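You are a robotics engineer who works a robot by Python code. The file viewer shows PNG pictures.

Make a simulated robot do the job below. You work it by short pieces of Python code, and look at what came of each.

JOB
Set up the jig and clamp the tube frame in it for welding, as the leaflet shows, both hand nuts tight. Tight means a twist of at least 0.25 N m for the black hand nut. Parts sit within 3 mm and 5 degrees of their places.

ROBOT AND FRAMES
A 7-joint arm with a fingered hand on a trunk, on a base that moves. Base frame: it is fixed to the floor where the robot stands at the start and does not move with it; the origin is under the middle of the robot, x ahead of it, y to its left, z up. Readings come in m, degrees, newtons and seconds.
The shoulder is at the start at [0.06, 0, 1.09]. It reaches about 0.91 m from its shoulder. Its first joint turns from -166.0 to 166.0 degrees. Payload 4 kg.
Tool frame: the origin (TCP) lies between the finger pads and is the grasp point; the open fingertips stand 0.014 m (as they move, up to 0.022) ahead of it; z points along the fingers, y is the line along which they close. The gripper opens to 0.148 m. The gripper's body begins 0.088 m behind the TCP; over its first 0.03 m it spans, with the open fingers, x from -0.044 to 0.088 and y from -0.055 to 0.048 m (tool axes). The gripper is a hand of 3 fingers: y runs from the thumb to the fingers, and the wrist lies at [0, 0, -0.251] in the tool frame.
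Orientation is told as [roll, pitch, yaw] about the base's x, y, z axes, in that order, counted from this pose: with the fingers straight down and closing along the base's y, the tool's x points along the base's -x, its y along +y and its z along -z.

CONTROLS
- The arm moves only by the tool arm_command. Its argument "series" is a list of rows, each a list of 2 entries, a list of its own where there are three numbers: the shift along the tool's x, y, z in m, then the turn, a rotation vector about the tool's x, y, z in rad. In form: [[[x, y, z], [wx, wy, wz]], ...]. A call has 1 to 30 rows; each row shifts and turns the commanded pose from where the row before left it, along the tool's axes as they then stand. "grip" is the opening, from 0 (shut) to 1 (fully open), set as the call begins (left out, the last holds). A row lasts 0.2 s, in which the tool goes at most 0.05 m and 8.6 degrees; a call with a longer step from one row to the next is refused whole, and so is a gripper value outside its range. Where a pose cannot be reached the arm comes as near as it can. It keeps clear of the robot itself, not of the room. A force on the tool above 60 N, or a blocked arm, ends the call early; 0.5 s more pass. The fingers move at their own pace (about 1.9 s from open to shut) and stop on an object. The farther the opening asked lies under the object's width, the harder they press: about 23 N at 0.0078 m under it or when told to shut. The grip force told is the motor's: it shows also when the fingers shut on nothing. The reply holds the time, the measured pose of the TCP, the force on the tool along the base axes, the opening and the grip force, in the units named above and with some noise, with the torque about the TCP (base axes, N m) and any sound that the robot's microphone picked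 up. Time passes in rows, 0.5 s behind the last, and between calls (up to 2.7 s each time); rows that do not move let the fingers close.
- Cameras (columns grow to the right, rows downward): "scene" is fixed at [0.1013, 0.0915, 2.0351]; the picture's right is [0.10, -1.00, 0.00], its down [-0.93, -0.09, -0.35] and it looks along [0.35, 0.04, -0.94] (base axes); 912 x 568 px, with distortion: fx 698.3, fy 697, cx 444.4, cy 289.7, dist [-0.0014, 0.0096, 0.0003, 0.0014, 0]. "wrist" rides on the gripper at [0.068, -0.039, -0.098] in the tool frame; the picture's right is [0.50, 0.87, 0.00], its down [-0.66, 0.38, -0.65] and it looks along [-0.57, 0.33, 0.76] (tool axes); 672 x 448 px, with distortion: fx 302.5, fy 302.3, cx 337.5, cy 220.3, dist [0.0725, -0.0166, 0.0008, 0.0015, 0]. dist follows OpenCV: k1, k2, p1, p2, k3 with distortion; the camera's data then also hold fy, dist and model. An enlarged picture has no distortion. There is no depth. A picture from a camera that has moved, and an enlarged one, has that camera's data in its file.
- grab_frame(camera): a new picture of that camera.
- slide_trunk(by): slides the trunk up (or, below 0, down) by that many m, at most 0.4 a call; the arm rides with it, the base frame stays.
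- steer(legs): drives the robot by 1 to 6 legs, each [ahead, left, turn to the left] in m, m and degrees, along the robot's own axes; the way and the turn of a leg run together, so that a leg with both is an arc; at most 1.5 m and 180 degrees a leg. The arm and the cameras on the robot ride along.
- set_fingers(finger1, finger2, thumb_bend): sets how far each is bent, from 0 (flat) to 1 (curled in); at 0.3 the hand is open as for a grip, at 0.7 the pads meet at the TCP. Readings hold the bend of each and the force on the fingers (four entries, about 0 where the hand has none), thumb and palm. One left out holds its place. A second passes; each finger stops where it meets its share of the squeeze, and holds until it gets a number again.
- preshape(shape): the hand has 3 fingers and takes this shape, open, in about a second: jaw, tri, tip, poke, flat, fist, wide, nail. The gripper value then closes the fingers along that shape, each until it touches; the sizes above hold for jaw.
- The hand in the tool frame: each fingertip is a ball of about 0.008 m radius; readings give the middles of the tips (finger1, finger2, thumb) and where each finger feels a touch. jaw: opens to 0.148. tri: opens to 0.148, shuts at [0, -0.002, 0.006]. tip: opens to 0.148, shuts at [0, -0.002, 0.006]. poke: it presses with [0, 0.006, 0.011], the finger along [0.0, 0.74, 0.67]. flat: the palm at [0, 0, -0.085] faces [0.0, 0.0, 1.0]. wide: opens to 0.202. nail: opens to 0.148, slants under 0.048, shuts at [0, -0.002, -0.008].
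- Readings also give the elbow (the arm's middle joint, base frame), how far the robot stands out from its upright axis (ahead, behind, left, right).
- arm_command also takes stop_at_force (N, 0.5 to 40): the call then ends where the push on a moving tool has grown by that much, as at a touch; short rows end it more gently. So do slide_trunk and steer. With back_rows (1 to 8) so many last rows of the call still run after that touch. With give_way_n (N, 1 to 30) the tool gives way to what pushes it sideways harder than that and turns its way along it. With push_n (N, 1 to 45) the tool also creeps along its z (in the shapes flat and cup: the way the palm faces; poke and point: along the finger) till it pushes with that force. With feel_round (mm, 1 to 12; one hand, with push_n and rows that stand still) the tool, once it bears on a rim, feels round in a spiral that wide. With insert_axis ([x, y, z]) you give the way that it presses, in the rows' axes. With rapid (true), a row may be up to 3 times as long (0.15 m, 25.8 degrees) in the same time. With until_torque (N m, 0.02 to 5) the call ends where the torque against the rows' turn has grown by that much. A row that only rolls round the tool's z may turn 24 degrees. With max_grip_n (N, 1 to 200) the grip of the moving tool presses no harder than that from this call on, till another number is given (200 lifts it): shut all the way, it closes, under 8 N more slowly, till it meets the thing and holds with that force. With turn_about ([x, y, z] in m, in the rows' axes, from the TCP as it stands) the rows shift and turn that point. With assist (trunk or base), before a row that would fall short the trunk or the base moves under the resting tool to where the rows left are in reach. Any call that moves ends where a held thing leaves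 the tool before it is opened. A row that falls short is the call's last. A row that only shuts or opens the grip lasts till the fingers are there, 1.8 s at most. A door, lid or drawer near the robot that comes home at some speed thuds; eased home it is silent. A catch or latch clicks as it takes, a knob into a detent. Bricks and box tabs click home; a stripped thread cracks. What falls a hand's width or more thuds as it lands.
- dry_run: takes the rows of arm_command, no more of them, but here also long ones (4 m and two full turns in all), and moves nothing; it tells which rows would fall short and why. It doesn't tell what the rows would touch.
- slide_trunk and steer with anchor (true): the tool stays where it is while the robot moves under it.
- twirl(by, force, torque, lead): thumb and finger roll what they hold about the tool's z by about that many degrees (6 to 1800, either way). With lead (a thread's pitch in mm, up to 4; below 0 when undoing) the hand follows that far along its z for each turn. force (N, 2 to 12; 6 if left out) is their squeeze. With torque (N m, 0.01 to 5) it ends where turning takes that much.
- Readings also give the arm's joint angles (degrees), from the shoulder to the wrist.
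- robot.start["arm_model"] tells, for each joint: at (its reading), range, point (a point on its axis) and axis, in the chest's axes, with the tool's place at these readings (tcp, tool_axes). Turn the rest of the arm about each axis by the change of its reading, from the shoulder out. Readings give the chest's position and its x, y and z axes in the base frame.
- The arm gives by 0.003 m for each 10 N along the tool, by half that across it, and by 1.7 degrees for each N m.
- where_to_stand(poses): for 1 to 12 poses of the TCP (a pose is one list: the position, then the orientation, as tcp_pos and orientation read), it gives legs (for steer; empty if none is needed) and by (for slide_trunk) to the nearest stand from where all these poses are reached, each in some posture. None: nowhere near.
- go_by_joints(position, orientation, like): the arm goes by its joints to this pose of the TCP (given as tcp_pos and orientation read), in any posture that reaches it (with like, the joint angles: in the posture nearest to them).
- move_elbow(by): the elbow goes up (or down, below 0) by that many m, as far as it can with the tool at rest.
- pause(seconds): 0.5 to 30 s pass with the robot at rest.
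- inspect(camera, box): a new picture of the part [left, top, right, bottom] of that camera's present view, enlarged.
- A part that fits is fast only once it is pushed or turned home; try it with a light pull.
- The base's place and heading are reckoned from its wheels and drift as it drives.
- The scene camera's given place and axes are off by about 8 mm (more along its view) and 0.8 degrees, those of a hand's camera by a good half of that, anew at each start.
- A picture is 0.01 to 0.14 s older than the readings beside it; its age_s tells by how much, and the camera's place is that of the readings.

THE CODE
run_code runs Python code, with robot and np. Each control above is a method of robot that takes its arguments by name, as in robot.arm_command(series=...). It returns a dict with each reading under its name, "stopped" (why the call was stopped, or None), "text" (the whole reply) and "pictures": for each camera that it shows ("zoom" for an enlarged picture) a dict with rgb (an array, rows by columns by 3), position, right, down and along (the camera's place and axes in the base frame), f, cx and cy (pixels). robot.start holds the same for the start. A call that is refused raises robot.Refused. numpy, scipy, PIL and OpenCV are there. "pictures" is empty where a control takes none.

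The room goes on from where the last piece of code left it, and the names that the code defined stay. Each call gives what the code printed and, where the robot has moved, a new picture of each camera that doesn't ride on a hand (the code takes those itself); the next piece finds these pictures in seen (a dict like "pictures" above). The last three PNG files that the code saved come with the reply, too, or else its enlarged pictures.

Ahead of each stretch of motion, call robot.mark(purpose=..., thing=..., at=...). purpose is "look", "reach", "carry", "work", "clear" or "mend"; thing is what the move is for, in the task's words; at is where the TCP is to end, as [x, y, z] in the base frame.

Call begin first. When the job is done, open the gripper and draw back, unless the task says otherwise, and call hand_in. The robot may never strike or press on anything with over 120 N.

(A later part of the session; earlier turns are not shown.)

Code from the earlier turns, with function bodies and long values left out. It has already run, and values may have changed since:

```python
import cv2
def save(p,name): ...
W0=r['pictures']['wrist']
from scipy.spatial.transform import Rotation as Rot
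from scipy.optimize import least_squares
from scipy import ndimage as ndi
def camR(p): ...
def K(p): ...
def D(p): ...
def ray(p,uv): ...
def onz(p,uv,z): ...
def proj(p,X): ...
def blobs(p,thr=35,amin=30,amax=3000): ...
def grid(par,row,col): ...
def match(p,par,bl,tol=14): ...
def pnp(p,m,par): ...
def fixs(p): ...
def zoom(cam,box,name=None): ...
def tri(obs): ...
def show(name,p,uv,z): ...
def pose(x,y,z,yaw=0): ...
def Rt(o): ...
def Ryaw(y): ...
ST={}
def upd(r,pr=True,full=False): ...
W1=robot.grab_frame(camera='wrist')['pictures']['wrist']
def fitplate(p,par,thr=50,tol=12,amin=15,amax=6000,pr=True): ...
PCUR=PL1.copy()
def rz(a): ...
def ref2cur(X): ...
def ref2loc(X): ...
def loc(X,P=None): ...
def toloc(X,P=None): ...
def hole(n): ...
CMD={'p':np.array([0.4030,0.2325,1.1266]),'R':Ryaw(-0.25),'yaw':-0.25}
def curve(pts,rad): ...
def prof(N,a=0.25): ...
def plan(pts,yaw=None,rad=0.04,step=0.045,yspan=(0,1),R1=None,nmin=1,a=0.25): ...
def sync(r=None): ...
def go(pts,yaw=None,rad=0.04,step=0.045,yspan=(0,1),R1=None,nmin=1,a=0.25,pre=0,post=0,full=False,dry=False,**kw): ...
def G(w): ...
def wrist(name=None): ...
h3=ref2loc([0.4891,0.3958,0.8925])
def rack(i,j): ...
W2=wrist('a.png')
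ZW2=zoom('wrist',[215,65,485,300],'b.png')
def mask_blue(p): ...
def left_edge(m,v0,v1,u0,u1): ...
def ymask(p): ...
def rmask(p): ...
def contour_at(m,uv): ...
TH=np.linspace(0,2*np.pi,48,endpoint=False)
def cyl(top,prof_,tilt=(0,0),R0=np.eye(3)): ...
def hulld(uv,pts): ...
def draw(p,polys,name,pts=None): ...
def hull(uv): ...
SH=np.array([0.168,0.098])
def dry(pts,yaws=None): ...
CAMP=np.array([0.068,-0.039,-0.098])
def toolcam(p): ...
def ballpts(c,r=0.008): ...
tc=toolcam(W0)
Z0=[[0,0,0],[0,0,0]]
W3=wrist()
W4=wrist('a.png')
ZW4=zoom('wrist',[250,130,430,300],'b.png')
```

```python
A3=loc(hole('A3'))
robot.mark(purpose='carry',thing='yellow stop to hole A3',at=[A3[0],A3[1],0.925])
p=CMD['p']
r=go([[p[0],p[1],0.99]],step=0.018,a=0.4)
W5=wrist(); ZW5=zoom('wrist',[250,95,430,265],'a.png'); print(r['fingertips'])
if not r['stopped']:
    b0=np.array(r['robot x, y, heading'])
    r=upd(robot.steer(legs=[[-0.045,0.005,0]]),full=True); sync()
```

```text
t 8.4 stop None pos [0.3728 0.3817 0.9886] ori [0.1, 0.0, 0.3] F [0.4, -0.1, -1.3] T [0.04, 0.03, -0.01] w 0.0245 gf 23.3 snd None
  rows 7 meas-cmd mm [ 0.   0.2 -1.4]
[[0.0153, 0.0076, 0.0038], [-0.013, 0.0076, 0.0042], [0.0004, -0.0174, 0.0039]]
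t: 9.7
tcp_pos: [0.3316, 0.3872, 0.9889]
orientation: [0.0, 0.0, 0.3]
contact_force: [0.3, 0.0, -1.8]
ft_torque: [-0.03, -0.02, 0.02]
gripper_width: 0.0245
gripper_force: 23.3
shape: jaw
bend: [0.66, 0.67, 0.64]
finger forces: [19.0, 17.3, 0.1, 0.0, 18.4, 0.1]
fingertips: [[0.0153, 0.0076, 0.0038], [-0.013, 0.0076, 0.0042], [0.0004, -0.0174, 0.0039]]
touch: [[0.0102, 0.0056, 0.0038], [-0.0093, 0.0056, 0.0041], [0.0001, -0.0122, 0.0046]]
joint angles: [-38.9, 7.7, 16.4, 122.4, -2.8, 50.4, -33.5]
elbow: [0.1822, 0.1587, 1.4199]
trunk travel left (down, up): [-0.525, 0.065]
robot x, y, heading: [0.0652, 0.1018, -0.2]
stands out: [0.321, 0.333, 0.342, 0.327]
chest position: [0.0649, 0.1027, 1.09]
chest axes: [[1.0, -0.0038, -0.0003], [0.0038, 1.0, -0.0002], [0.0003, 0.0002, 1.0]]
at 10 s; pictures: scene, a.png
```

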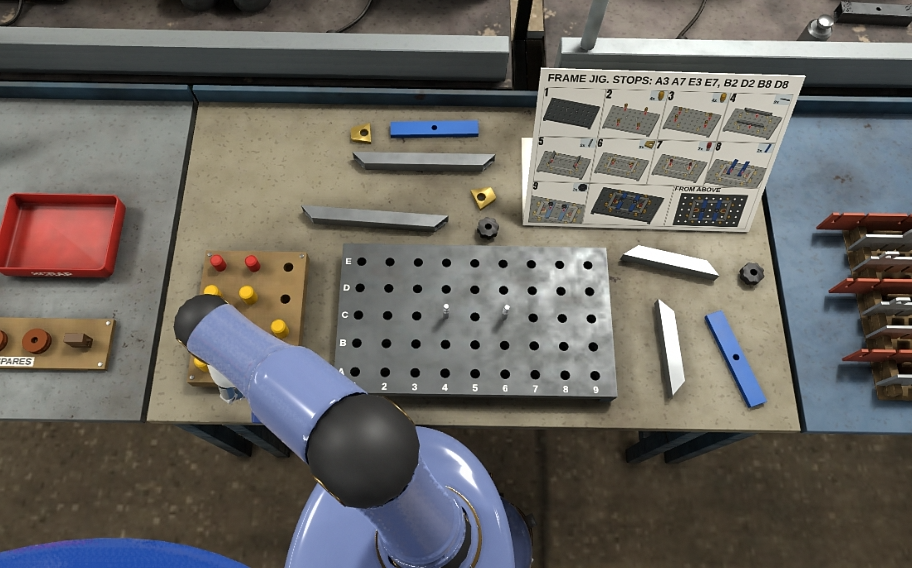

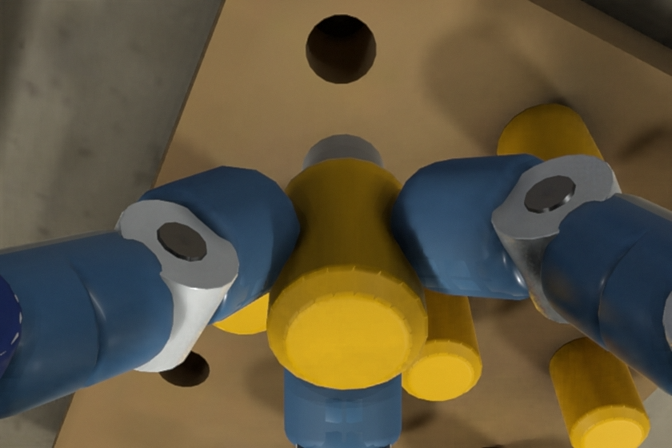

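```python
CMD['p']=np.array([0.3308,0.3868,0.9888]); CMD['R']=Ryaw(0.3); CMD['yaw']=0.3
W6=wrist()
r=go([[A3[0],A3[1],0.99],[A3[0],A3[1],0.962]],yaw=-120,rad=0.05,yspan=(0,0.97),post=1)
W7=wrist('a.png'); ZW7=zoom('wrist',[250,95,430,265],'b.png')
print(r['joint angles'],r['trunk travel left (down, up)'],W7['position'])
```

```text
t 14.4 stop None pos [0.3778 0.1529 0.9624] ori [0.0, -0.3, -120.1] F [0.2, -0.2, -1.8] T [-0.01, 0.02, -0.03] w 0.0246 gf 22.8 snd None
  rows 19 meas-cmd mm [-2.5133 -0.0897  0.4   ]
[-15.1, -3.6, -3.5, 141.5, -0.6, 42.2, 41.9] [-0.525, 0.065] [0.3782 0.2319 1.0598]
at 14 s; pictures: scene, a.png, b.png
```

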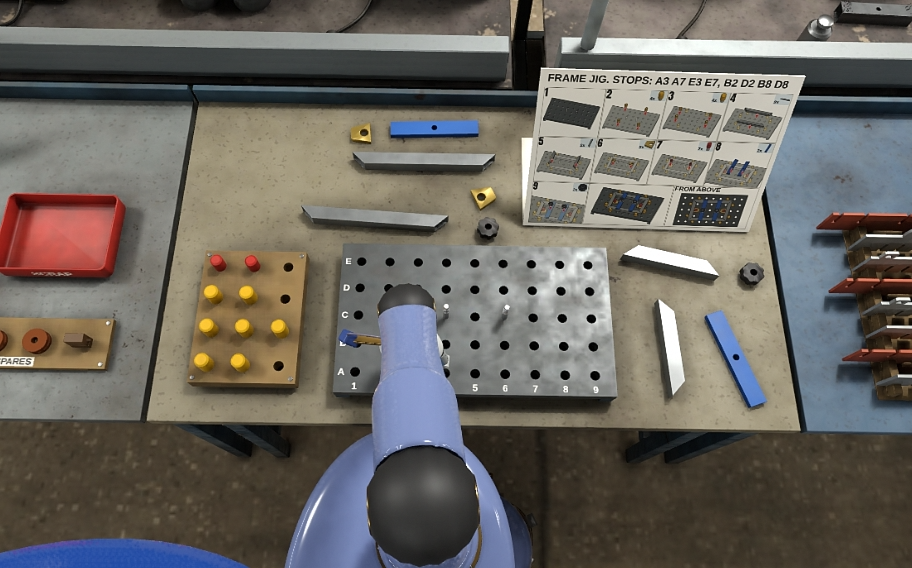

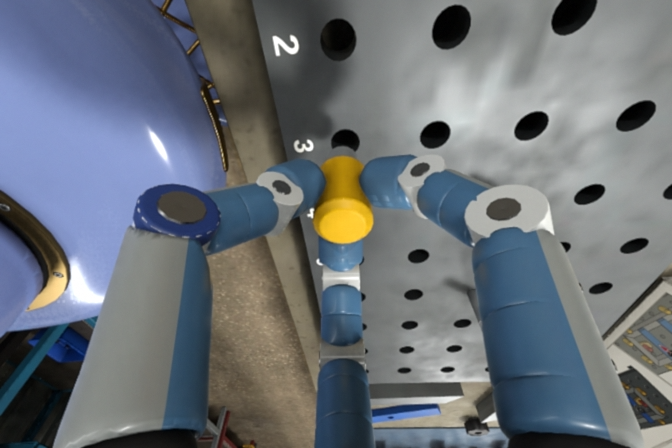

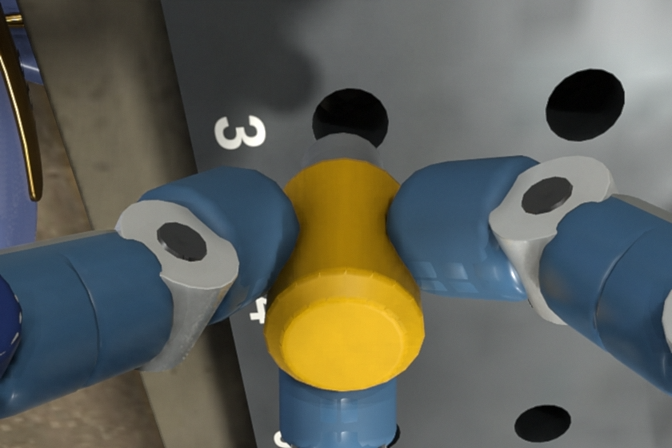

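```python
def setcam(p,q,piv=None):
    pp=dict(p); R=Rot.from_rotvec(q[3:6]).as_matrix()@camR(p); pp['right'],pp['down'],pp['along']=R.T; pp['position']=np.array(p['position'])+q[:3]; return pp
def gray(p,s=0.7): return cv2.GaussianBlur(p['rgb'].astype(np.float32).mean(2),(0,0),s)
def samp(I,uv): return ndi.map_coordinates(I,[uv[...,1],uv[...,0]],order=1,mode='nearest')
RH=0.00825
TH2=np.linspace(0,2*np.pi,32,endpoint=False)
def circ(c,r): return np.c_[c[0]+r*np.cos(TH2),c[1]+r*np.sin(TH2),np.full(32,c[2])]
def rim_edges(p,centers,rh=RH,w=4,dark=48):
    I=gray(p); h,wd=I.shape; E=[]; C=cv2.GaussianBlur(p['rgb'].astype(np.float32),(0,0),1)
    for k,c in enumerate(centers):
        if (c-p['position'])@camR(p)[:,2]<0.3*np.linalg.norm(c-p['position']): continue
        uv=proj(p,circ(c,rh))
        if uv.min()<2 or uv[:,0].max()>wd-3 or uv[:,1].max()>h-3: 
            if not(0<uv[:,0].mean()<wd and 0<uv[:,1].mean()<h): continue
        uc=uv.mean(0)
        if min(samp(I,uc[None])[0],np.percentile(samp(I,uc+(uv-uc)*0.6),30))>dark: continue
        tg=np.roll(uv,-1,0)-np.roll(uv,1,0); n=np.c_[tg[:,1],-tg[:,0]]; n/=np.linalg.norm(n,axis=1,keepdims=True); n*=np.sign(((uv-uc)*n).sum(1))[:,None]
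        mn=np.min(np.abs(((uv-uc)*n).sum(1))); ww=min(w,mn*0.9)
        if mn<2.2: continue
        s=np.linspace(-ww,ww,33); e=[]
        for u,nn in zip(uv,n):
            pts=u+s[:,None]*nn
            if pts.min()<1 or pts[:,0].max()>wd-2 or pts[:,1].max()>h-2: continue
            v=samp(I,pts); lo,hi=v[:3].mean(),v[-3:].mean()
            if lo>dark or hi-lo<25: continue
            col=C[int(pts[-1,1]),int(pts[-1,0])]
            if col[2]>1.35*col[0]: continue
            j=np.argmax(v>(lo+hi)/2)
            if j==0: continue
            f=((lo+hi)/2-v[j-1])/(v[j]-v[j-1]); e.append(np.r_[u+(s[j-1]+f*(s[1]-s[0]))*nn,k])
        if len(e)>=12: E+=e
    return np.array(E)
def rim_res(p,E,centers,rh):
    c=centers[E[:,2].astype(int)]; d=ray(p,E[:,:2]); o=np.array(p['position']); t=(c[:,2]-o[2])/d[:,2]; X=o+d*t[:,None]
    v=(X-c)[:,:2]; rr=np.linalg.norm(v,axis=1); u=np.c_[v/rr[:,None],np.zeros(len(v))]
    sc=np.linalg.norm(np.cross(u,d),axis=1)/t*p['f']
    return (rr-rh)*sc
ALLH=[a+str(i) for a in 'ABCDE' for i in range(1,10) if a+str(i) not in('C4','C6')]
HL=np.array([hole(n) for n in ALLH])
def incam(p,P=None):
    # the picture's camera in plate coordinates
    P=PCUR if P is None else P; pp=dict(p); R=rz(P[3]).T@camR(p); pp['right'],pp['down'],pp['along']=R.T; pp['position']=toloc(p['position'],P); return pp
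def locate(p,H=None,pr=True,coarse=True,prior=0.3,name=None):
    H=HL if H is None else H
    c=incam(p); q=np.zeros(6)
    if coarse:
        bl=blobs(p,50,12,9000); bl=bl[bl[:,3]>0.96]
        uv=proj(c,H); fr=(H-c['position'])@camR(c)[:,2]>0.05
        m=[]
        for i in np.nonzero(fr)[0]:
            d=np.linalg.norm(bl[:,:2]-uv[i],axis=1); j=d.argmin(); dist=np.linalg.norm(H[i]-c['position'])
            if d[j]<0.009/dist*p['f'] and np.linalg.norm(onz(c,bl[j,:2],H[i,2])-H[i])<0.016: m.append((i,j))
        m=np.array(m)
        if len(m)>=2:
            q=least_squares(lambda q:np.r_[(proj(setcam(c,q),H[m[:,0]])-bl[m[:,1],:2]).ravel(),q[:3]/0.005,q[3:]/0.01],q,loss='soft_l1').x
    for w in (5,3):
        E=rim_edges(setcam(c,q),H,w=w*p['f']/302.)
        res=least_squares(lambda x:np.r_[rim_res(setcam(c,x),E,H,x[6]),prior*x[:3]/0.004,prior*x[3:6]/0.002],np.r_[q,RH],loss='soft_l1',f_scale=0.3,x_scale=1e-3); q=res.x[:6]
    cc=setcam(c,q); cc['E']=E
    if pr: print('locate: holes',len(set(E[:,2])),'dq mm',q[:3]*1000,'deg',np.degrees(q[3:]),'rh',round(res.x[6]*1000,2),'res',round(np.median(np.abs(res.fun)),3))
    if name: draw(p,[],name,E[:,:2])
    return cc
def withzoom(c,z):
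    zz=dict(z)
    for k in('position','right','down','along'): zz[k]=c[k]
    return zz
C7=locate(W7,name='a.png'); print(C7['position'],camR(C7))
CS={}
for nm,w in dict(W0=W0,W1=W1,W2=W2,W3=W3,W4=W4,W5=W5,W6=W6).items():
    try: CS[nm]=locate(w)
    except Exception as e: print(nm,e)
print(camR(ZW7)-camR(W7),ZW7['f'],ZW7['cx'],ZW7['cy'])
```

```text
locate: holes 18 dq mm [-2.3182  1.5078 -0.3863] deg [-0.0852 -0.3025 -0.079 ] rh 7.99 res 0.142
[-0.0979  0.1803  0.1599] [[ 0.9966 -0.064  -0.0525]
 [-0.0828 -0.7518 -0.6542]
 [ 0.0024  0.6563 -0.7545]]
locate: holes 33 dq mm [ 1.0784 -4.3447  0.0277] deg [ 0.2235  0.1438 -0.0695] rh 7.58 res 0.083
locate: holes 21 dq mm [-0.3105 -1.3877  0.6881] deg [0.2243 0.0065 0.0314] rh 7.75 res 0.074
locate: holes 3 dq mm [ 0.5828 -0.4934 -1.814 ] deg [0.0648 0.0753 0.1239] rh 8.01 res 0.044
locate: holes 3 dq mm [ 0.4928 -1.0555 -1.3534] deg [0.0237 0.0304 0.1168] rh 7.98 res 0.056
locate: holes 3 dq mm [ 0.3663 -0.9645 -1.3833] deg [0.0087 0.0454 0.1071] rh 8.0 res 0.044
locate: holes 7 dq mm [ 0.8842 -1.082  -0.0259] deg [ 0.0948 -0.0061  0.0673] rh 7.96 res 0.059
locate: holes 8 dq mm [ 0.6787 -1.0017 -1.0271] deg [ 0.1201 -0.0069  0.1122] rh 7.95 res 0.065
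[[0. 0. 0.]
 [0. 0. 0.]
 [0. 0. 0.]] 803.0 329.7 329.3
at 14 s; pictures: a.png
```

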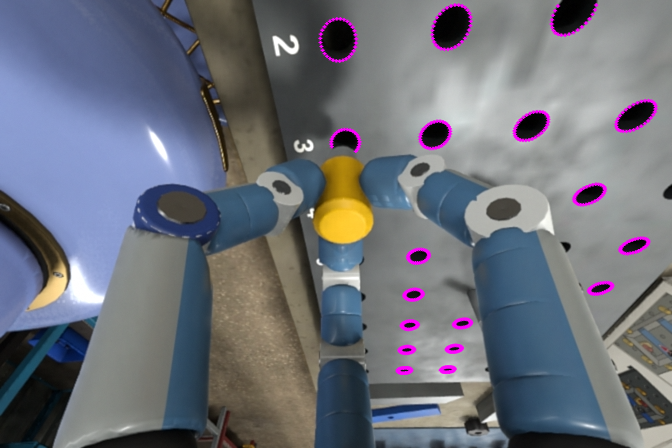

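```python
def pin_contour(z,top_uv,red=False):
    I=cv2.GaussianBlur(z['rgb'].astype(np.float32),(0,0),0.7)
    m=(rmask if red else ymask)(z); c=contour_at(m,top_uv)
    # sub-pixel, and drop points that border a finger (blue) unless behind the pin
    cs=ndi.gaussian_filter1d(c,3,axis=0,mode='wrap'); tg=np.roll(cs,-2,0)-np.roll(cs,2,0); n=np.c_[tg[:,1],-tg[:,0]]; n/=np.linalg.norm(n,axis=1,keepdims=True)+1e-9
    if ((cs-cs.mean(0))*n).sum()<0: n=-n
    s=np.linspace(-4,4,33); out=[]
    for u,nn in zip(cs[::2],n[::2]):
        pts=u+s[:,None]*nn; v=np.stack([samp(I[...,k],pts) for k in range(3)],1)
        a,b_=v[:3].mean(0),v[-3:].mean(0); d=b_-a
        if np.linalg.norm(d)<20: continue
        f=(v-a)@d/(d@d); j=np.argmax(f>0.5)
        if j==0: continue
        out.append(np.r_[u+(s[j-1]+(0.5-f[j-1])/(f[j]-f[j-1])*0.25)*nn,b_,nn])
    return np.array(out)
def fitpin(z,guess,R0,red=False,free=False,name=None,pr=True):
    rr,H=(RP if red else YP)
    uv=proj(z,guess); c=pin_contour(z,uv,red)
    blue=c[:,4]>1.25*c[:,2]; low=c[:,1]>uv[1]-0.3*rr*z['f']/0.115
    c=c[(~blue)|low]
    def model(q):
        return cyl(q[:3],[(rr-0.002,0),(rr,-0.002),(rr,-(q[3] if free else H))],R0=R0)
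    res=least_squares(lambda q:hulld(proj(z,model(q)),c[:,:2]),np.r_[guess,H] if free else guess,loss='cauchy',f_scale=0.6,x_scale=1e-3)
    if name: draw(z,[hull(proj(z,model(res.x)))],name,c[::4,:2])
    if pr: print('pin top',res.x*1000,'res',np.round(np.median(np.abs(res.fun)),2),len(c))
    return res.x
YP=(0.012,0.032); RP=(0.010,0.027)
z7=withzoom(C7,ZW7)
q=fitpin(z7,np.array([-0.099,0.101,0.068]),np.eye(3),free=True,name='a.png')
z5=withzoom(CS['W5'],ZW5); q5=fitpin(z5,np.r_[rack(3,1)[:2],0.095],np.eye(3),free=True,name='b.png')
z4=withzoom(CS['W4'],ZW4); q4=fitpin(z4,np.r_[rack(3,1)[:2],0.024],np.eye(3),free=True)
print('rack',rack(3,1)*1000)
hh=np.array([rack(3,1)]); E=rim_edges(z5,hh,w=12,dark=50); 
res=least_squares(lambda x:rim_res(z5,E,np.array([[x[0],x[1],h3[2]]]),x[2]),[hh[0,0],hh[0,1],0.008],loss='soft_l1',x_scale=1e-3); print('rack hole',res.x*1000,len(E))
for L in [0.044,0.046,0.048,0.05]:
    print(L,proj(z7,q[:3]+[0,0.0075,-L]),proj(z5,q5[:3]+[-0.0075*0.906,-0.0075*0.423,-L]))
```

```text
pin top [-102.1711  100.3254   70.9588   33.8331] res 0.28 219
pin top [-89.2386 330.2227  99.5361  32.4343] res 13.16 401
pin top [-88.4342 329.4497  24.4164  33.1937] res 0.38 267
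rack [-90.3713 329.6747  -7.9   ]
rack hole [-90.099  330.1732   8.6171] 32
0.044 [337.5638 153.1037] [343.8783 149.1096]
0.046 [337.4586 147.8305] [343.7068 143.8546]
0.048 [337.3556 142.6626] [343.5387 138.7065]
0.05 [337.2546 137.597 ] [343.374 133.662]
at 14 s; pictures: a.png, b.png
```

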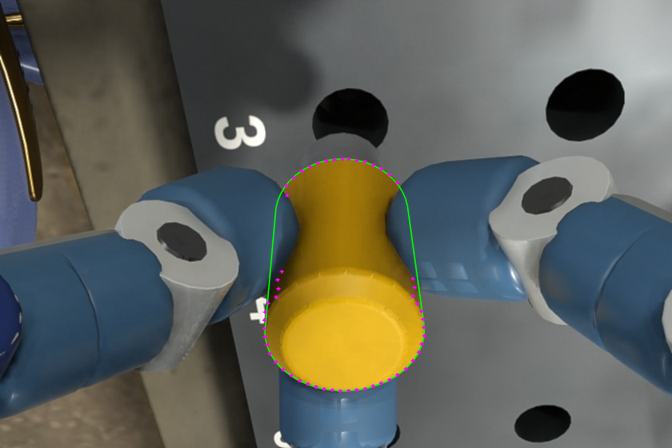

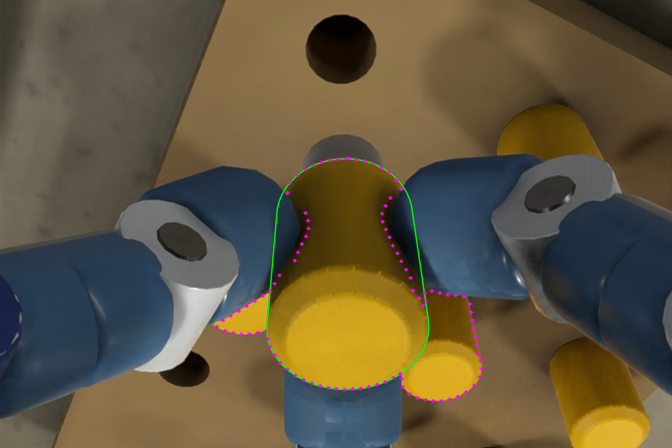

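```python
def edge_search(z,uv,n,w,minc=12,smooth=0.9,prefer=0.0):
    I=cv2.GaussianBlur(z['rgb'].astype(np.float32),(0,0),smooth); s=np.arange(-w,w+0.01,0.25); out=[]; h,wd=I.shape[:2]
    for k,(u,nn) in enumerate(zip(uv,n)):
        pts=u+s[:,None]*nn
        if pts.min()<1 or pts[:,0].max()>wd-2 or pts[:,1].max()>h-2: continue
        v=np.stack([samp(I[...,j],pts) for j in range(3)],1); g=np.linalg.norm(v[8:]-v[:-8],axis=1); ss=s[4:-4]
        j=(g*(1-prefer*np.abs(ss)/w)).argmax()
        if g[j]<minc or j==0 or j==len(g)-1: continue
        a,b_=max(j-5,0),min(j+6,len(g)); ww=np.clip(g[a:b_]-0.6*g[j],0,None); t=(ss[a:b_]*ww).sum()/ww.sum()
        out.append(np.r_[u+t*nn,k,v[max(j-4,0)],v[min(j+12,len(v)-1)]])
    return np.array(out).reshape(-1,9)
def arcpts(z,center,r,R,angs):
    P=np.c_[r*np.cos(angs),r*np.sin(angs),np.zeros(len(angs))]@R.T+center; uv=proj(z,P)
    P2=np.c_[r*np.cos(angs+0.01),r*np.sin(angs+0.01),np.zeros(len(angs))]@R.T+center; tg=proj(z,P2)-uv
    n=np.c_[tg[:,1],-tg[:,0]]; n/=np.linalg.norm(n,axis=1,keepdims=True); n*=np.sign(((uv-proj(z,center))*n).sum(1))[:,None]
    return uv,n
def circ_res(z,pts,center,r,R):
    d=ray(z,pts); o=np.array(z['position']); nz=R[:,2]; t=((center-o)@nz)/(d@nz); v=o+d*t[:,None]-center; rr=np.linalg.norm(v,axis=1)
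    return (rr-r)*np.linalg.norm(np.cross(v/rr[:,None],d),axis=1)/t*z['f']
YD=dict(r=0.012,H=0.032,rs=0.0075,L=0.052); 
def fitpin2(z,top,dim,free=False,name=None,pr=True,w0=14,shank=True,tp=0.01):
    v=np.array(z['position'])-top; a0=np.arctan2(v[1],v[0])
    x=np.r_[top,0,0,dim['H'],dim['L'],dim['rs']]
    def arcs(x):
        R=Rot.from_rotvec([x[3],x[4],0]).as_matrix(); ax=R[:,2]
        A=[(x[:3]-0.002*ax,dim['r'],a0+np.pi+np.radians(np.linspace(-100,100,50))),(x[:3]-x[5]*ax,dim['r'],a0+np.radians(np.linspace(-50,50,26)))]
        if shank: A.append((x[:3]-x[6]*ax,x[7],a0+np.radians(np.linspace(-70,70,26))))
        return R,A
    for w in (w0,6,3):
        R,A=arcs(x); Es=[]
        for k,(c,r_,an) in enumerate(A):
            E=edge_search(z,*arcpts(z,c,r_,R,an),w,minc=10)
            if k<2: E=E[(E[:,5]<0.5*E[:,3])&(E[:,8]>0.4*E[:,6])]
            else: E=E[(E[:,5]>0.7*E[:,3])]
            Es.append(E)
        def f(x):
            R,A=arcs(x); o=[circ_res(z,E[:,:2],c,r_,R) for E,(c,r_,an) in zip(Es,A) if len(E)]
            return np.r_[np.concatenate(o),x[3:5]/tp,(x[5:]-[dim['H'],dim['L'],dim['rs']])/(0.01 if free else 1e-5)]
        res=least_squares(f,x,loss='soft_l1',f_scale=0.5,x_scale=1e-3); x=res.x
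    R,A=arcs(x); end=x[:3]-x[6]*R[:,2]
    if pr: print('pin top',x[:3]*1000,'end',end*1000,'tilt',np.degrees(x[3:5]),'dims',x[5:]*1000,'res',round(np.median(np.abs(res.fun)),2),[len(E) for E in Es])
    if name: draw(z,[arcpts(z,c,r_,R,TH)[0] for c,r_,an in A],name,np.vstack(Es)[:,:2])
    return x[:3],end
fitpin2(z7,q[:3],YD,free=True,name='a.png',tp=0.003)
fitpin2(z5,q5[:3],YD,free=True,name='b.png',tp=0.003)
fitpin2(z4,q4[:3],YD,free=True,shank=False,tp=0.003);
fitpin2(z7,q[:3],YD); fitpin2(z5,q5[:3],YD);
```

```text
pin top [-102.209   100.7195   71.3673] end [-101.9118  100.7151   21.0186] tilt [-0.0051 -0.3382] dims [33.563  50.3496  8.1615] res 0.18 [50, 26, 16]
pin top [-88.5138 330.5286  98.7638] end [-88.5194 330.5369  48.8983] tilt [0.0095 0.0064] dims [33.2354 49.8655  7.9139] res 0.16 [34, 26, 26]
pin top [-88.766  329.2641  24.7881] end [-88.7557 329.2616 -27.2119] tilt [-0.0028 -0.0113] dims [32.7195 52.      7.5   ] res 0.18 [44, 2]
pin top [-102.1136  104.3558   74.2822] end [-101.6947  101.9571   22.3394] tilt [-2.644  -0.4618] dims [32.0004 51.9998  7.4998] res 0.21 [39, 26, 18]
pin top [-91.9602 328.8784 101.8015] end [-89.2268 330.1009  49.888 ] tilt [ 1.3477 -3.0135] dims [32.0003 51.9998  7.5005] res 0.29 [31, 26, 26]
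at 14 s; pictures: a.png, b.png
```

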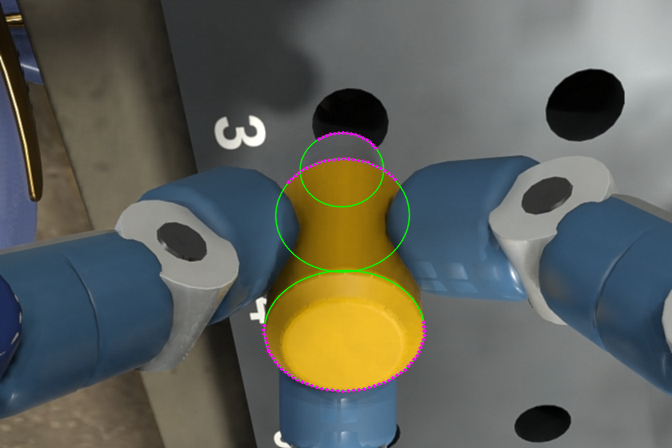

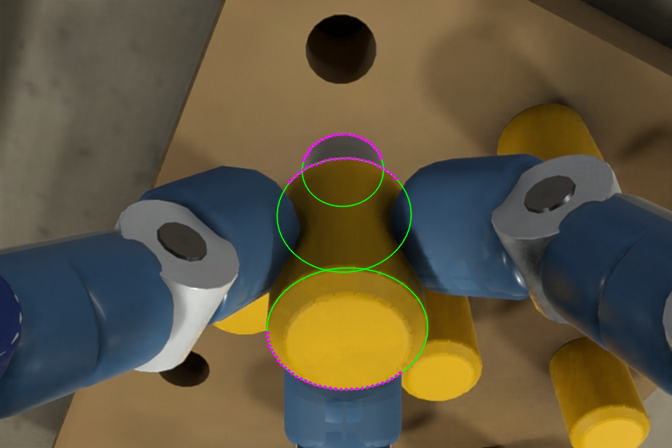

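```python
YD=dict(r=0.012,H=0.0334,rs=0.008,L=0.050)
def dl(v): return rz(PCUR[3])@np.array(v,float)
p=CMD['p'].copy(); d=dl([0.0018,-0.0013,0])
robot.mark(purpose='carry',thing='yellow stop into hole A3',at=(p+d+[0,0,-0.038]).tolist())
r=go([p+d+[0,0,-0.012],p+d+[0,0,-0.043]],rad=0.006,step=0.005,a=0.1,stop_at_force=10,full=True)
W8=wrist('a.png'); ZW8=zoom('wrist',[250,95,430,265],'b.png')
C8=locate(W8); z8=withzoom(C8,ZW8)
```

```text
t: 16.7
tcp_pos: [0.3812, 0.1515, 0.9216]
orientation: [0.1, -0.3, -120.0]
contact_force: [0.6, 0.3, 4.7]
ft_torque: [-0.02, -0.01, 0.04]
gripper_width: 0.0249
gripper_force: 22.9
shape: jaw
bend: [0.66, 0.67, 0.64]
finger forces: [20.7, 17.9, 0.0, 0.1, 19.8, 0.0]
fingertips: [[0.0153, 0.0076, 0.0038], [-0.0121, 0.0084, 0.004], [0.0004, -0.0174, 0.0039]]
touch: [[0.0107, 0.0049, 0.0036], [-0.0092, 0.0049, 0.0038], [0.0002, -0.012, 0.0038]]
joint angles: [-14.8, 3.1, -3.7, 143.9, 0.0, 33.1, 40.9]
elbow: [0.1776, 0.1159, 1.4252]
joints allow a turn about the tool's z of: [130.0, -210.0]
trunk travel left (down, up): [-0.525, 0.065]
robot x, y, heading: [0.0654, 0.1017, -0.2]
stands out: [0.373, 0.333, 0.327, 0.327]
chest position: [0.0645, 0.1025, 1.0902]
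chest axes: [[1.0, -0.0037, 0.0003], [0.0037, 1.0, 0.0], [-0.0003, 0.0, 1.0]]
  rows 10 meas-cmd mm [-1.0142 -0.3424  2.6   ]
locate: holes 17 dq mm [-3.7905  1.5133 -0.0732] deg [-0.0351 -0.1852  0.1353] rh 8.04 res 0.167
at 17 s; pictures: scene, a.png, b.png
```

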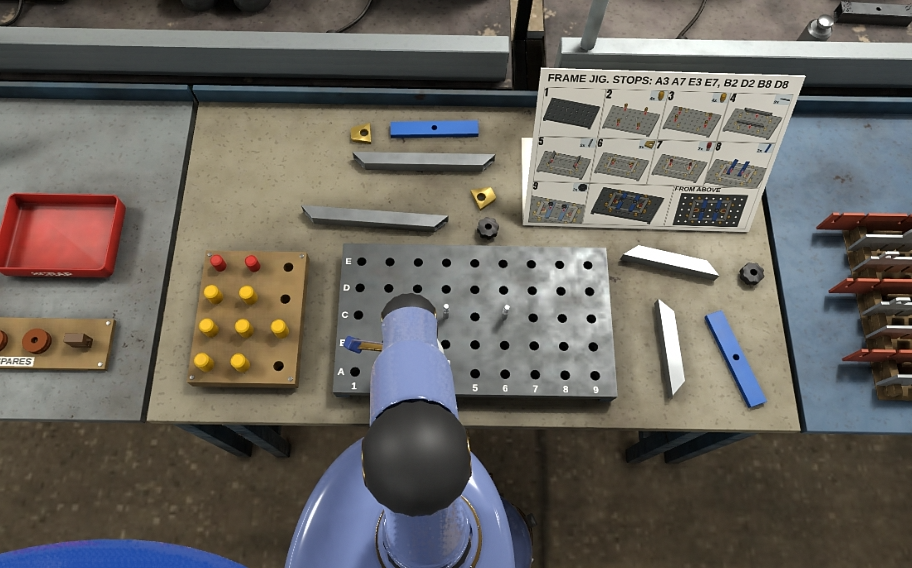

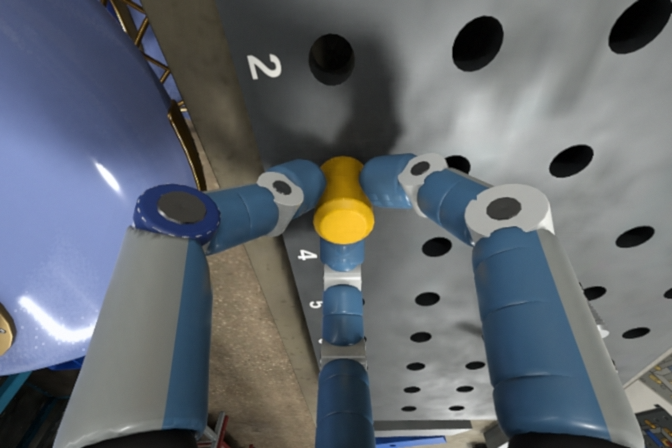

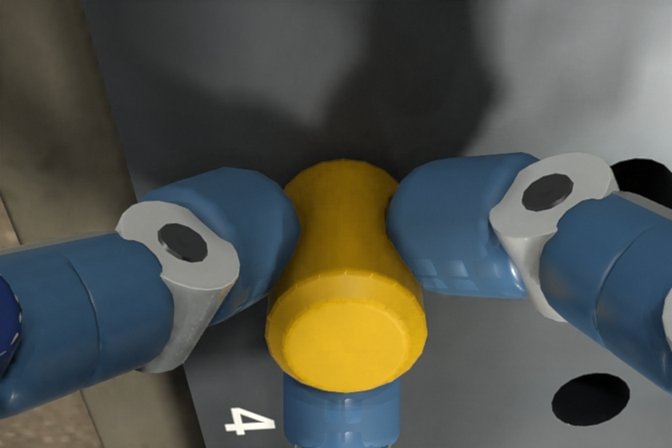

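```python
fitpin2(z8,np.array([-0.1,0.1,0.032]),YD,free=True,shank=False,tp=0.003)
print(C8['position']-C7['position'], W8['position']-W7['position'])
robot.mark(purpose='work',thing='press the yellow stop home in A3',at=(CMD['p']+[0,0,-0.003]).tolist())
r=go([CMD['p']+[0,0,-0.0035]],step=0.002,post=1); print(r['text'][-200:])
robot.mark(purpose='work',thing='try the yellow stop with a light pull',at=(CMD['p']+[0,0,0.007]).tolist())
r=go([CMD['p']+[0,0,0.0075]],step=0.003,post=2); print(r.get('mean force'))
```

```text
pin top [-99.533   99.4887  32.2154] end [-99.538   99.4786 -17.7846] tilt [-0.0116  0.0057] dims [33.2252 50.      8.    ] res 0.21 [50, 26]
[ 0.0023 -0.0016 -0.0399] [ 0.0039 -0.0013 -0.0402]
t 17.5 stop None pos [0.381  0.1511 0.9211] ori [0.1, -0.2, -120.1] F [-0.7, -0.4, 13.8] T [-0.02, 0.01, 0.0] w 0.0248 gf 23.3 snd None
  rows 3 meas-cmd mm [-1.2142 -0.7424  5.6   ]
ot x, y, heading: [0.0654, 0.1017, -0.2]
stands out: [0.373, 0.333, 0.327, 0.327]
chest position: [0.0658, 0.1023, 1.0897]
chest axes: [[1.0, -0.0037, 0.0006], [0.0037, 1.0, 0.0], [-0.0006, 0.0, 1.0]]
t 18.8 stop None pos [0.3815 0.1515 0.9233] ori [0.1, -0.3, -120.0] F [-0.9, -0.5, -2.1] T [-0.02, 0.02, 0.0] w 0.0248 gf 23.4 snd None
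  rows 6 meas-cmd mm [-0.7142 -0.3424  0.3   ]
[-0.07, -0.51, -1.25]
at 19 s; pictures: scene
```

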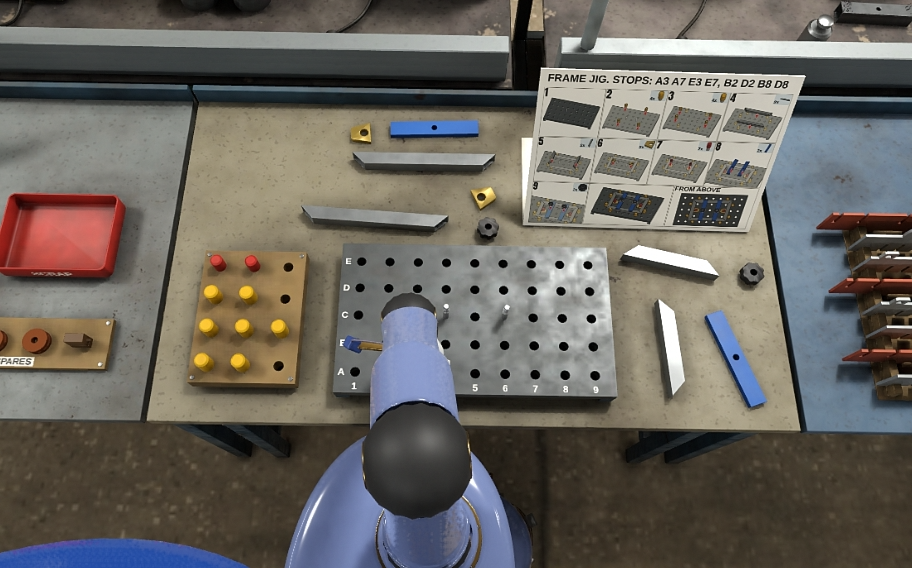

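```python
# wrist-camera mount from the fits so far
Rn=camR(toolcam(W7))
def mountrot(p,c): return Rot.from_matrix(camR(incam(p)).T@camR(c)).as_rotvec()
for p_,c_ in [(W0,CS['W0']),(W1,CS['W1']),(W6,CS['W6']),(W7,C7),(W8,C8)]: print(np.degrees(mountrot(p_,c_)))
DR=np.mean([mountrot(p_,c_) for p_,c_ in [(W0,CS['W0']),(W1,CS['W1']),(W7,C7),(W8,C8)]],0); DRm=Rot.from_rotvec(DR).as_matrix()
RC=Rn@DRm   # camera axes in the tool frame
def toolR(c): return camR(c)@RC.T
for c_,top in [(C8,[-0.1,0.1,0.032]),(C7,[-0.1026,0.1012,0.0712]),(CS['W5'],[-0.0889,0.3303,0.0986])]:
    print('pin top from camera, tool axes',toolR(c_).T@(np.array(top)-c_['position'])*1000)
print('rack pin in plate frame',rack(3,2))
robot.mark(purpose='carry',thing='seat the yellow stop in A3',at=(CMD['p']+[0,0,-0.004]).tolist())
r=go([CMD['p']+[0,0,-0.004]],step=0.004)
robot.mark(purpose='clear',thing='yellow stop in A3',at=CMD['p'].tolist())
r=upd(robot.arm_command(series=[Z0],grip=G(0.042)))
OFF=CMD['p']-loc(hole('A3')); OFF[2]=0; print(OFF)
t=loc(rack(3,2))+OFF
robot.mark(purpose='reach',thing='yellow stop in the rack',at=[t[0],t[1],0.917])
p=CMD['p']
r=go([[p[0],p[1],0.975],[t[0],t[1],0.975],[t[0],t[1],0.948]],rad=0.025,grip=G(0.042),post=1)
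W9=wrist('a.png'); ZW9=zoom('wrist',[250,95,430,265],'b.png')
```

```text
[0.0346 0.1538 0.225 ]
[-0.0893  0.1765  0.1106]
[-0.058   0.1531 -0.0163]
[-0.0601  0.181   0.262 ]
[-0.0193  0.2303  0.021 ]
pin top from camera, tool axes [-66.9718  41.2814  88.1435]
pin top from camera, tool axes [-67.467   41.3265  88.8139]
pin top from camera, tool axes [-66.618   41.8207  88.707 ]
rack pin in plate frame [-0.0304  0.3297 -0.0079]
t 19.5 stop None pos [0.3798 0.1505 0.9217] ori [0.1, -0.3, -120.1] F [-0.9, 0.5, 7.0] T [-0.01, 0.05, 0.01] w 0.0249 gf 22.7 snd None
  rows 2 meas-cmd mm [-2.4142 -1.3424  2.7   ]
t 21.1 stop None pos [0.3799 0.1505 0.9215] ori [0.0, -0.3, -120.1] F [-0.6, 0.3, 0.1] T [0.03, -0.02, -0.04] w 0.0433 gf 0.0 snd None
[ 0.0019 -0.0011  0.    ]
t 23.4 stop None pos [0.4321 0.3857 0.9474] ori [0.1, -0.4, -120.1] F [0.1, 0.7, 0.0] T [0.0, 0.01, 0.02] w 0.0433 gf 0.1 snd None
  rows 10 meas-cmd mm [-0.584  -0.7728 -0.6   ]
at 23 s; pictures: scene, a.png, b.png
```

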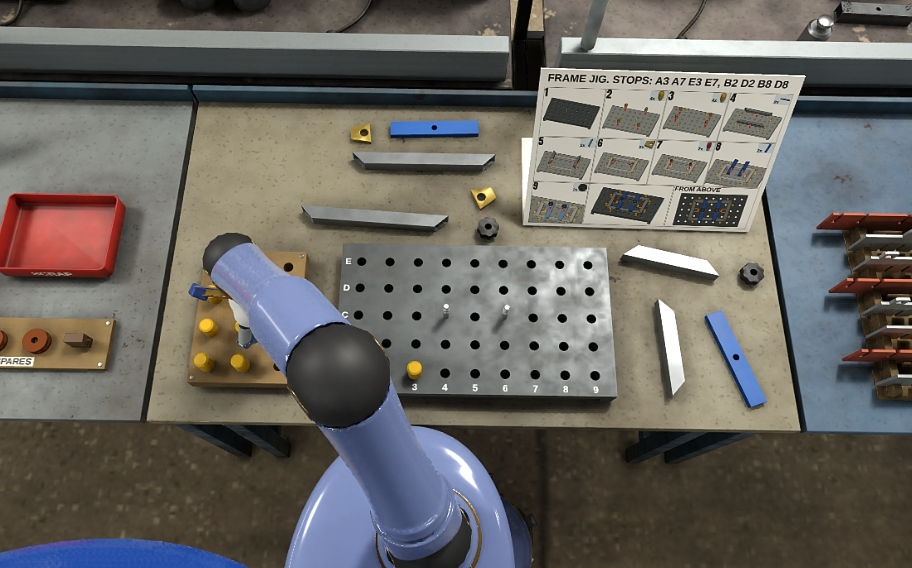

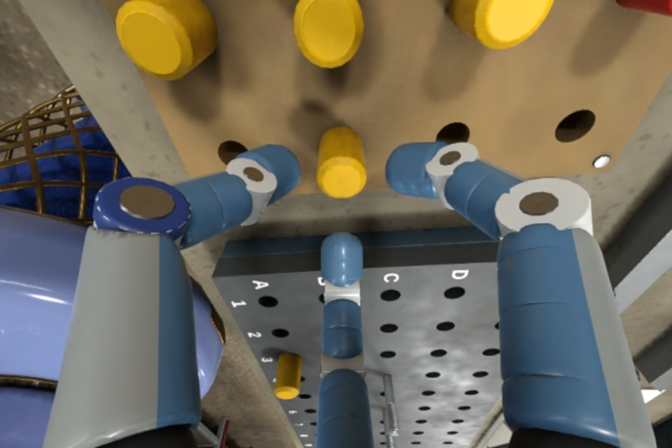

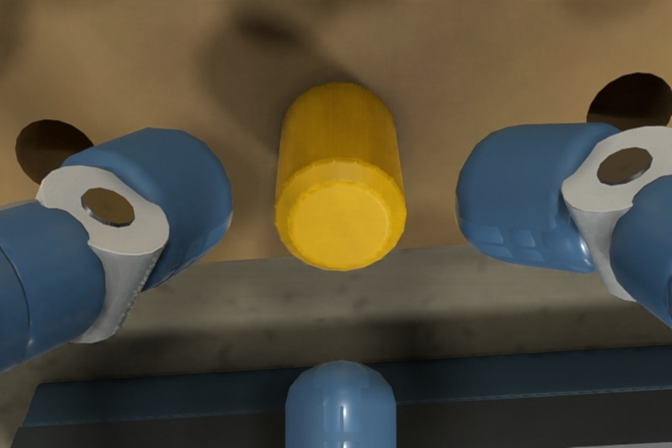

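```python
CAMT=np.array([0.0670,-0.0414,-0.098])
_incam0=incam
def incam(p,P=None):
    c=_incam0(p,P); Rtool=camR(c)@Rn.T
    c['position']=c['position']+Rtool@(CAMT-CAMP); R=camR(c)@DRm; c['right'],c['down'],c['along']=R.T; return c
def hand(c): return c['position']-toolR(c)@CAMT
def look(box=(250,95,430,265),name=None,zname=None,H=None,pr=True):
    w=wrist(name); z=zoom('wrist',box,zname)
    try: c=locate(w,H=H,pr=pr)
    except Exception as e: print('locate failed',e); c=incam(w)
    c['t']=ST['t']; c['cmd']=CMD['p'].copy(); c['cmdyaw']=CMD['yaw']; c['meas']=np.array(ST['tcp_pos']); VIEWS.append(c)
    if pr: print('hand in plate frame',hand(c)*1000,'tilt',np.degrees(toolR(c)[:2,2]),' cmd-hand',(CMD['p']-loc(hand(c)))*1000)
    return c,withzoom(c,z)
VIEWS=[]
def viewdir(c): v=camR(c)[:,2].copy(); v[2]=0; return v/np.linalg.norm(v)
FREE=set(ALLH)-{'A3'}
def freeH(): return np.array([hole(n) for n in ALLH if n in FREE])
def grab_pin(i,j,dim=None,red=False):
    dim=dim or YD
    c,z=look(H=freeH())
    g=np.r_[rack(i,j)[:2],0.0243]
    g[:2]+=0
    top,_=fitpin2(z,g,dim,free=True,shank=False,tp=0.002,name='a.png',w0=18)
    d=top-0.0004*viewdir(c)-hand(c); print('to pin',d*1000)
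    assert np.linalg.norm(d[:2])<0.005 and abs(top[2]-0.0243)<0.004
    p=CMD['p']+dl([d[0],d[1],0]); zt=CMD['p'][2]+d[2]-0.0075
    r=go([[p[0],p[1],p[2]-0.012],[p[0],p[1],zt]],rad=0.008,step=0.014)
    r=upd(robot.arm_command(series=[Z0],grip=G(0.012))); print(r['fingertips'])
    assert abs(r['gripper_width']-0.0245)<0.002 and np.linalg.norm(r['contact_force'])<5
def carry_pin(n,zc=0.995,via=None):
    t=loc(hole(n))+OFF; p=CMD['p']
    robot.mark(purpose='carry',thing='yellow stop to hole '+n,at=[t[0],t[1],0.921])
    r=go([[p[0],p[1],p[2]+0.024]],step=0.012,a=0.01) if False else None
    r=go([[p[0],p[1],zc]]+(via or [])+[[t[0],t[1],zc],[t[0],t[1],0.957]],rad=[0.035]+[0.06]*len(via or [])+[0.035],step=0.04,a=0.3,post=1)
    assert not r['stopped']
grab_pin(3,2)
carry_pin('A7',zc=1.0,via=[list(loc([-0.085,0.1,0.1005]))])
c,z=look(H=freeH())
top,end=fitpin2(z,hand(c)+[0,0,0.0085],YD,free=True,tp=0.003,name='b.png')
```

```text
locate: holes 17 dq mm [ 0.1644  0.2774 -1.1248] deg [0.097  0.0201 0.0372] rh 7.73 res 0.085
hand in plate frame [-29.6993 330.595   47.4943] tilt [-0.1577 -0.1686]  cmd-hand [ 1.3071 -2.1199  0.9776]
pin top [-29.9209 328.4937  23.2177] end [-29.921  328.494  -26.7823] tilt [0.0004 0.0001] dims [33.5211 50.      8.    ] res 0.24 [45, 15]
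to pin [ -0.1895  -1.7027 -24.2765]
t 24.5 stop None pos [0.4316 0.3845 0.917 ] ori [0.0, -0.3, -120.1] F [0.6, -0.1, 1.2] T [0.02, 0.01, 0.01] w 0.0433 gf 0.0 snd None
  rows 3 meas-cmd mm [-1.0354 -0.2603  0.7765]
t 25.7 stop None pos [0.4316 0.3847 0.9166] ori [0.0, -0.3, -120.1] F [-0.4, -0.1, -0.1] T [0.02, 0.01, -0.02] w 0.025 gf 15.6 snd None
[[0.0145, 0.0095, 0.0039], [-0.0131, 0.0082, 0.0041], [-0.0002, -0.017, 0.0039]]
t 29.9 stop None pos [ 0.3961 -0.0485  0.9567] ori [0.0, -0.3, -120.0] F [-0.3, -0.4, -2.3] T [0.0, -0.01, -0.02] w 0.0252 gf 22.9 snd None
  rows 20 meas-cmd mm [-2.5917 -1.0224 -0.3   ]
locate: holes 9 dq mm [-0.1898  0.7844 -0.9194] deg [-0.0636  0.0527  0.031 ] rh 8.05 res 0.084
hand in plate frame [-100.4035 -100.0576   57.6109] tilt [-0.1478 -0.1045]  cmd-hand [ 2.2984 -1.0566 -0.139 ]
pin top [ -99.6614 -100.4865   66.7742] end [ -99.8902 -100.4982   16.982 ] tilt [-0.0135  0.2633] dims [33.123  49.7927  7.9574] res 0.16 [50, 26, 22]
at 30 s; pictures: scene, a.png, b.png
```

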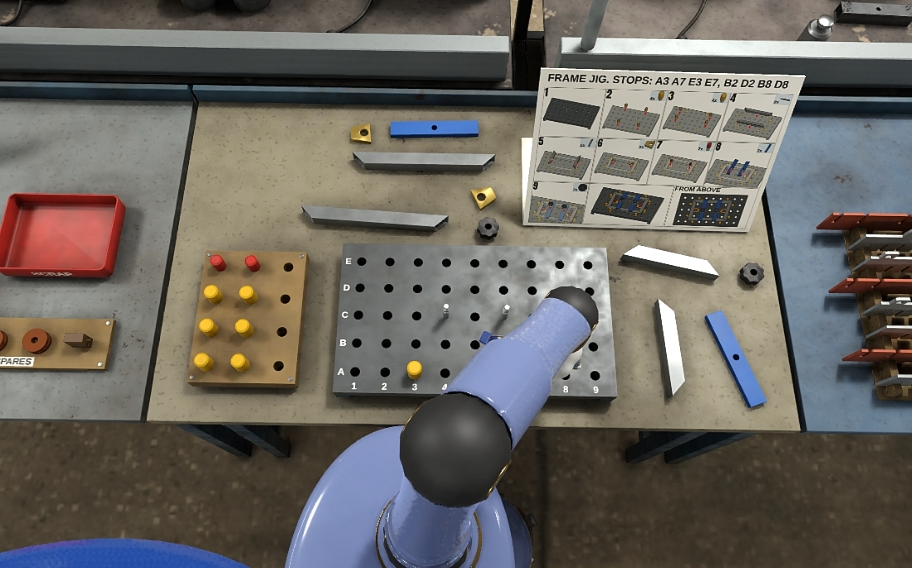

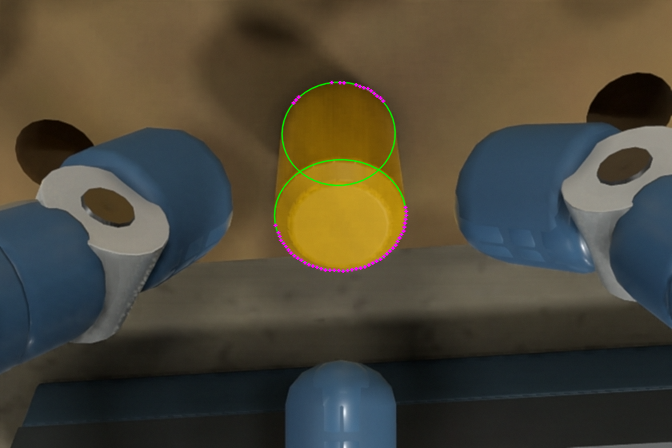

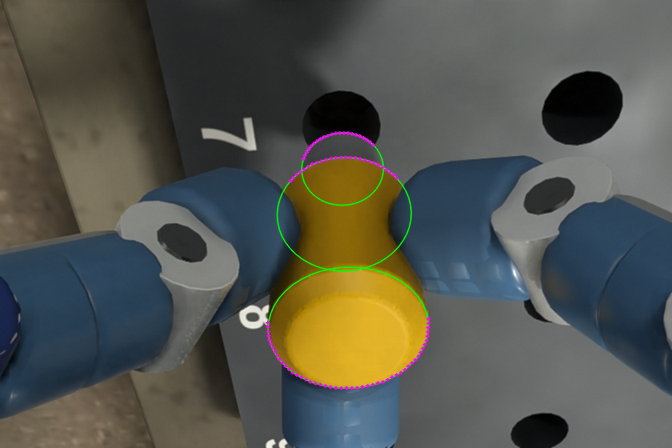

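```python
def insert_pin(n,c,top,end):
    d=hole(n)-(end-0.0004*viewdir(c)-[0.0002,0,0]); print('corr',d[:2]*1000)
    assert np.linalg.norm(d[:2])<0.004
    p=CMD['p']+dl([d[0],d[1],0]); dz=top[2]-0.0322
    robot.mark(purpose='carry',thing='yellow stop into hole '+n,at=[p[0],p[1],p[2]-dz])
    z0=ST['tcp_pos'][2]
    r=go([p-[0,0,0.009],p-[0,0,dz+0.0038]],rad=0.005,step=0.005,a=0.1,stop_at_force=14)
    sunk=z0-r['tcp_pos'][2]; print('sunk',sunk,'of',dz)
    if r['stopped']: sync()
    assert sunk>dz-0.002
    FREE.discard(n)
    robot.mark(purpose='clear',thing='yellow stop in '+n,at=CMD['p'].tolist())
    r=upd(robot.arm_command(series=[Z0],grip=G(0.042)))
OFFR=np.array([0.0018,-0.0029,0])
def to_rack(i,j,zc=0.98,via=None,thing='yellow stop in the rack',zh=0.948):
    t=loc(rack(i,j))+OFFR; p=CMD['p']
    robot.mark(purpose='reach',thing=thing,at=[t[0],t[1],0.917])
    r=go([[p[0],p[1],zc]]+(via or [])+[[t[0],t[1],zc],[t[0],t[1],zh]],rad=[0.035]+[0.06]*len(via or [])+[0.03],grip=G(0.042),a=0.25,post=1)
    assert not r['stopped']
def look_pin():
    c,z=look(H=freeH())
    top,end=fitpin2(z,hand(c)+[0,0,0.0085],YD,free=True,tp=0.003,name='b.png'); return c,top,end
insert_pin('A7',c,top,end)
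to_rack(2,3,zc=0.985)
grab_pin(2,3)
carry_pin('E3',zc=0.99)
c,top,end=look_pin()
```

```text
corr [0.0581 0.0995]
t 32.0 stop None pos [ 0.3982 -0.048   0.9219] ori [0.1, -0.3, -120.0] F [-0.7, -2.2, 9.8] T [-0.01, 0.0, 0.03] w 0.0256 gf 23.1 snd None
  rows 9 meas-cmd mm [-0.5414 -0.6263  3.2742]
sunk 0.03479999999999994 of 0.034574222278053963
t 34.5 stop None pos [ 0.3969 -0.0477  0.922 ] ori [0.0, -0.3, -120.1] F [0.8, 0.0, 0.5] T [0.02, 0.02, -0.02] w 0.0421 gf 0.0 snd None
t 38.3 stop None pos [0.4854 0.4509 0.9483] ori [0.1, -0.3, -120.1] F [0.4, 0.2, -0.1] T [0.01, 0.01, 0.02] w 0.0417 gf 0.1 snd None
  rows 18 meas-cmd mm [-2.0358  1.4407  0.3   ]
locate: holes 17 dq mm [0.0153 0.2723 0.5611] deg [0.0722 0.078  0.061 ] rh 7.7 res 0.06
hand in plate frame [ 29.0388 388.9117  48.4183] tilt [-0.1456 -0.1261]  cmd-hand [ 2.325  -2.0911  0.0536]
pin top [ 30.1465 388.3271  22.9924] end [ 30.1505 388.3285 -27.0076] tilt [ 0.0017 -0.0046] dims [33.8197 50.      8.    ] res 0.21 [48, 14]
to pin [  1.1399  -0.186  -25.4259]
t 39.4 stop None pos [0.4872 0.4492 0.9168] ori [0.0, -0.3, -120.1] F [0.6, -0.6, -0.5] T [-0.03, -0.06, 0.0] w 0.0417 gf 0.1 snd None
  rows 3 meas-cmd mm [-1.3872 -0.1679  1.7259]
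t 40.7 stop None pos [0.4874 0.4493 0.9165] ori [0.0, -0.3, -120.1] F [1.3, 0.2, -0.4] T [-0.01, 0.03, -0.01] w 0.0249 gf 15.9 snd None
[[0.0162, 0.0093, 0.0041], [-0.0139, 0.008, 0.0041], [-0.0006, -0.0165, 0.0038]]
t 43.9 stop None pos [0.5811 0.1667 0.9573] ori [0.0, -0.3, -120.1] F [-0.8, -0.2, -1.8] T [0.01, -0.01, -0.02] w 0.0252 gf 23.2 snd None
  rows 14 meas-cmd mm [-0.4343 -1.6198  0.3   ]
locate: holes 20 dq mm [-0.407   0.412  -0.7987] deg [0.1233 0.1081 0.0857] rh 8.02 res 0.14
hand in plate frame [100.1648  99.8574  57.1902] tilt [-0.1265 -0.0792]  cmd-hand [ 1.725  -1.0188  0.2817]
pin top [101.093   99.3543  67.5907] end [100.5079  99.349   17.1277] tilt [-0.0061  0.6643] dims [33.4353 50.4664  7.982 ] res 0.18 [50, 26, 25]
at 44 s; pictures: scene, a.png, b.png
```

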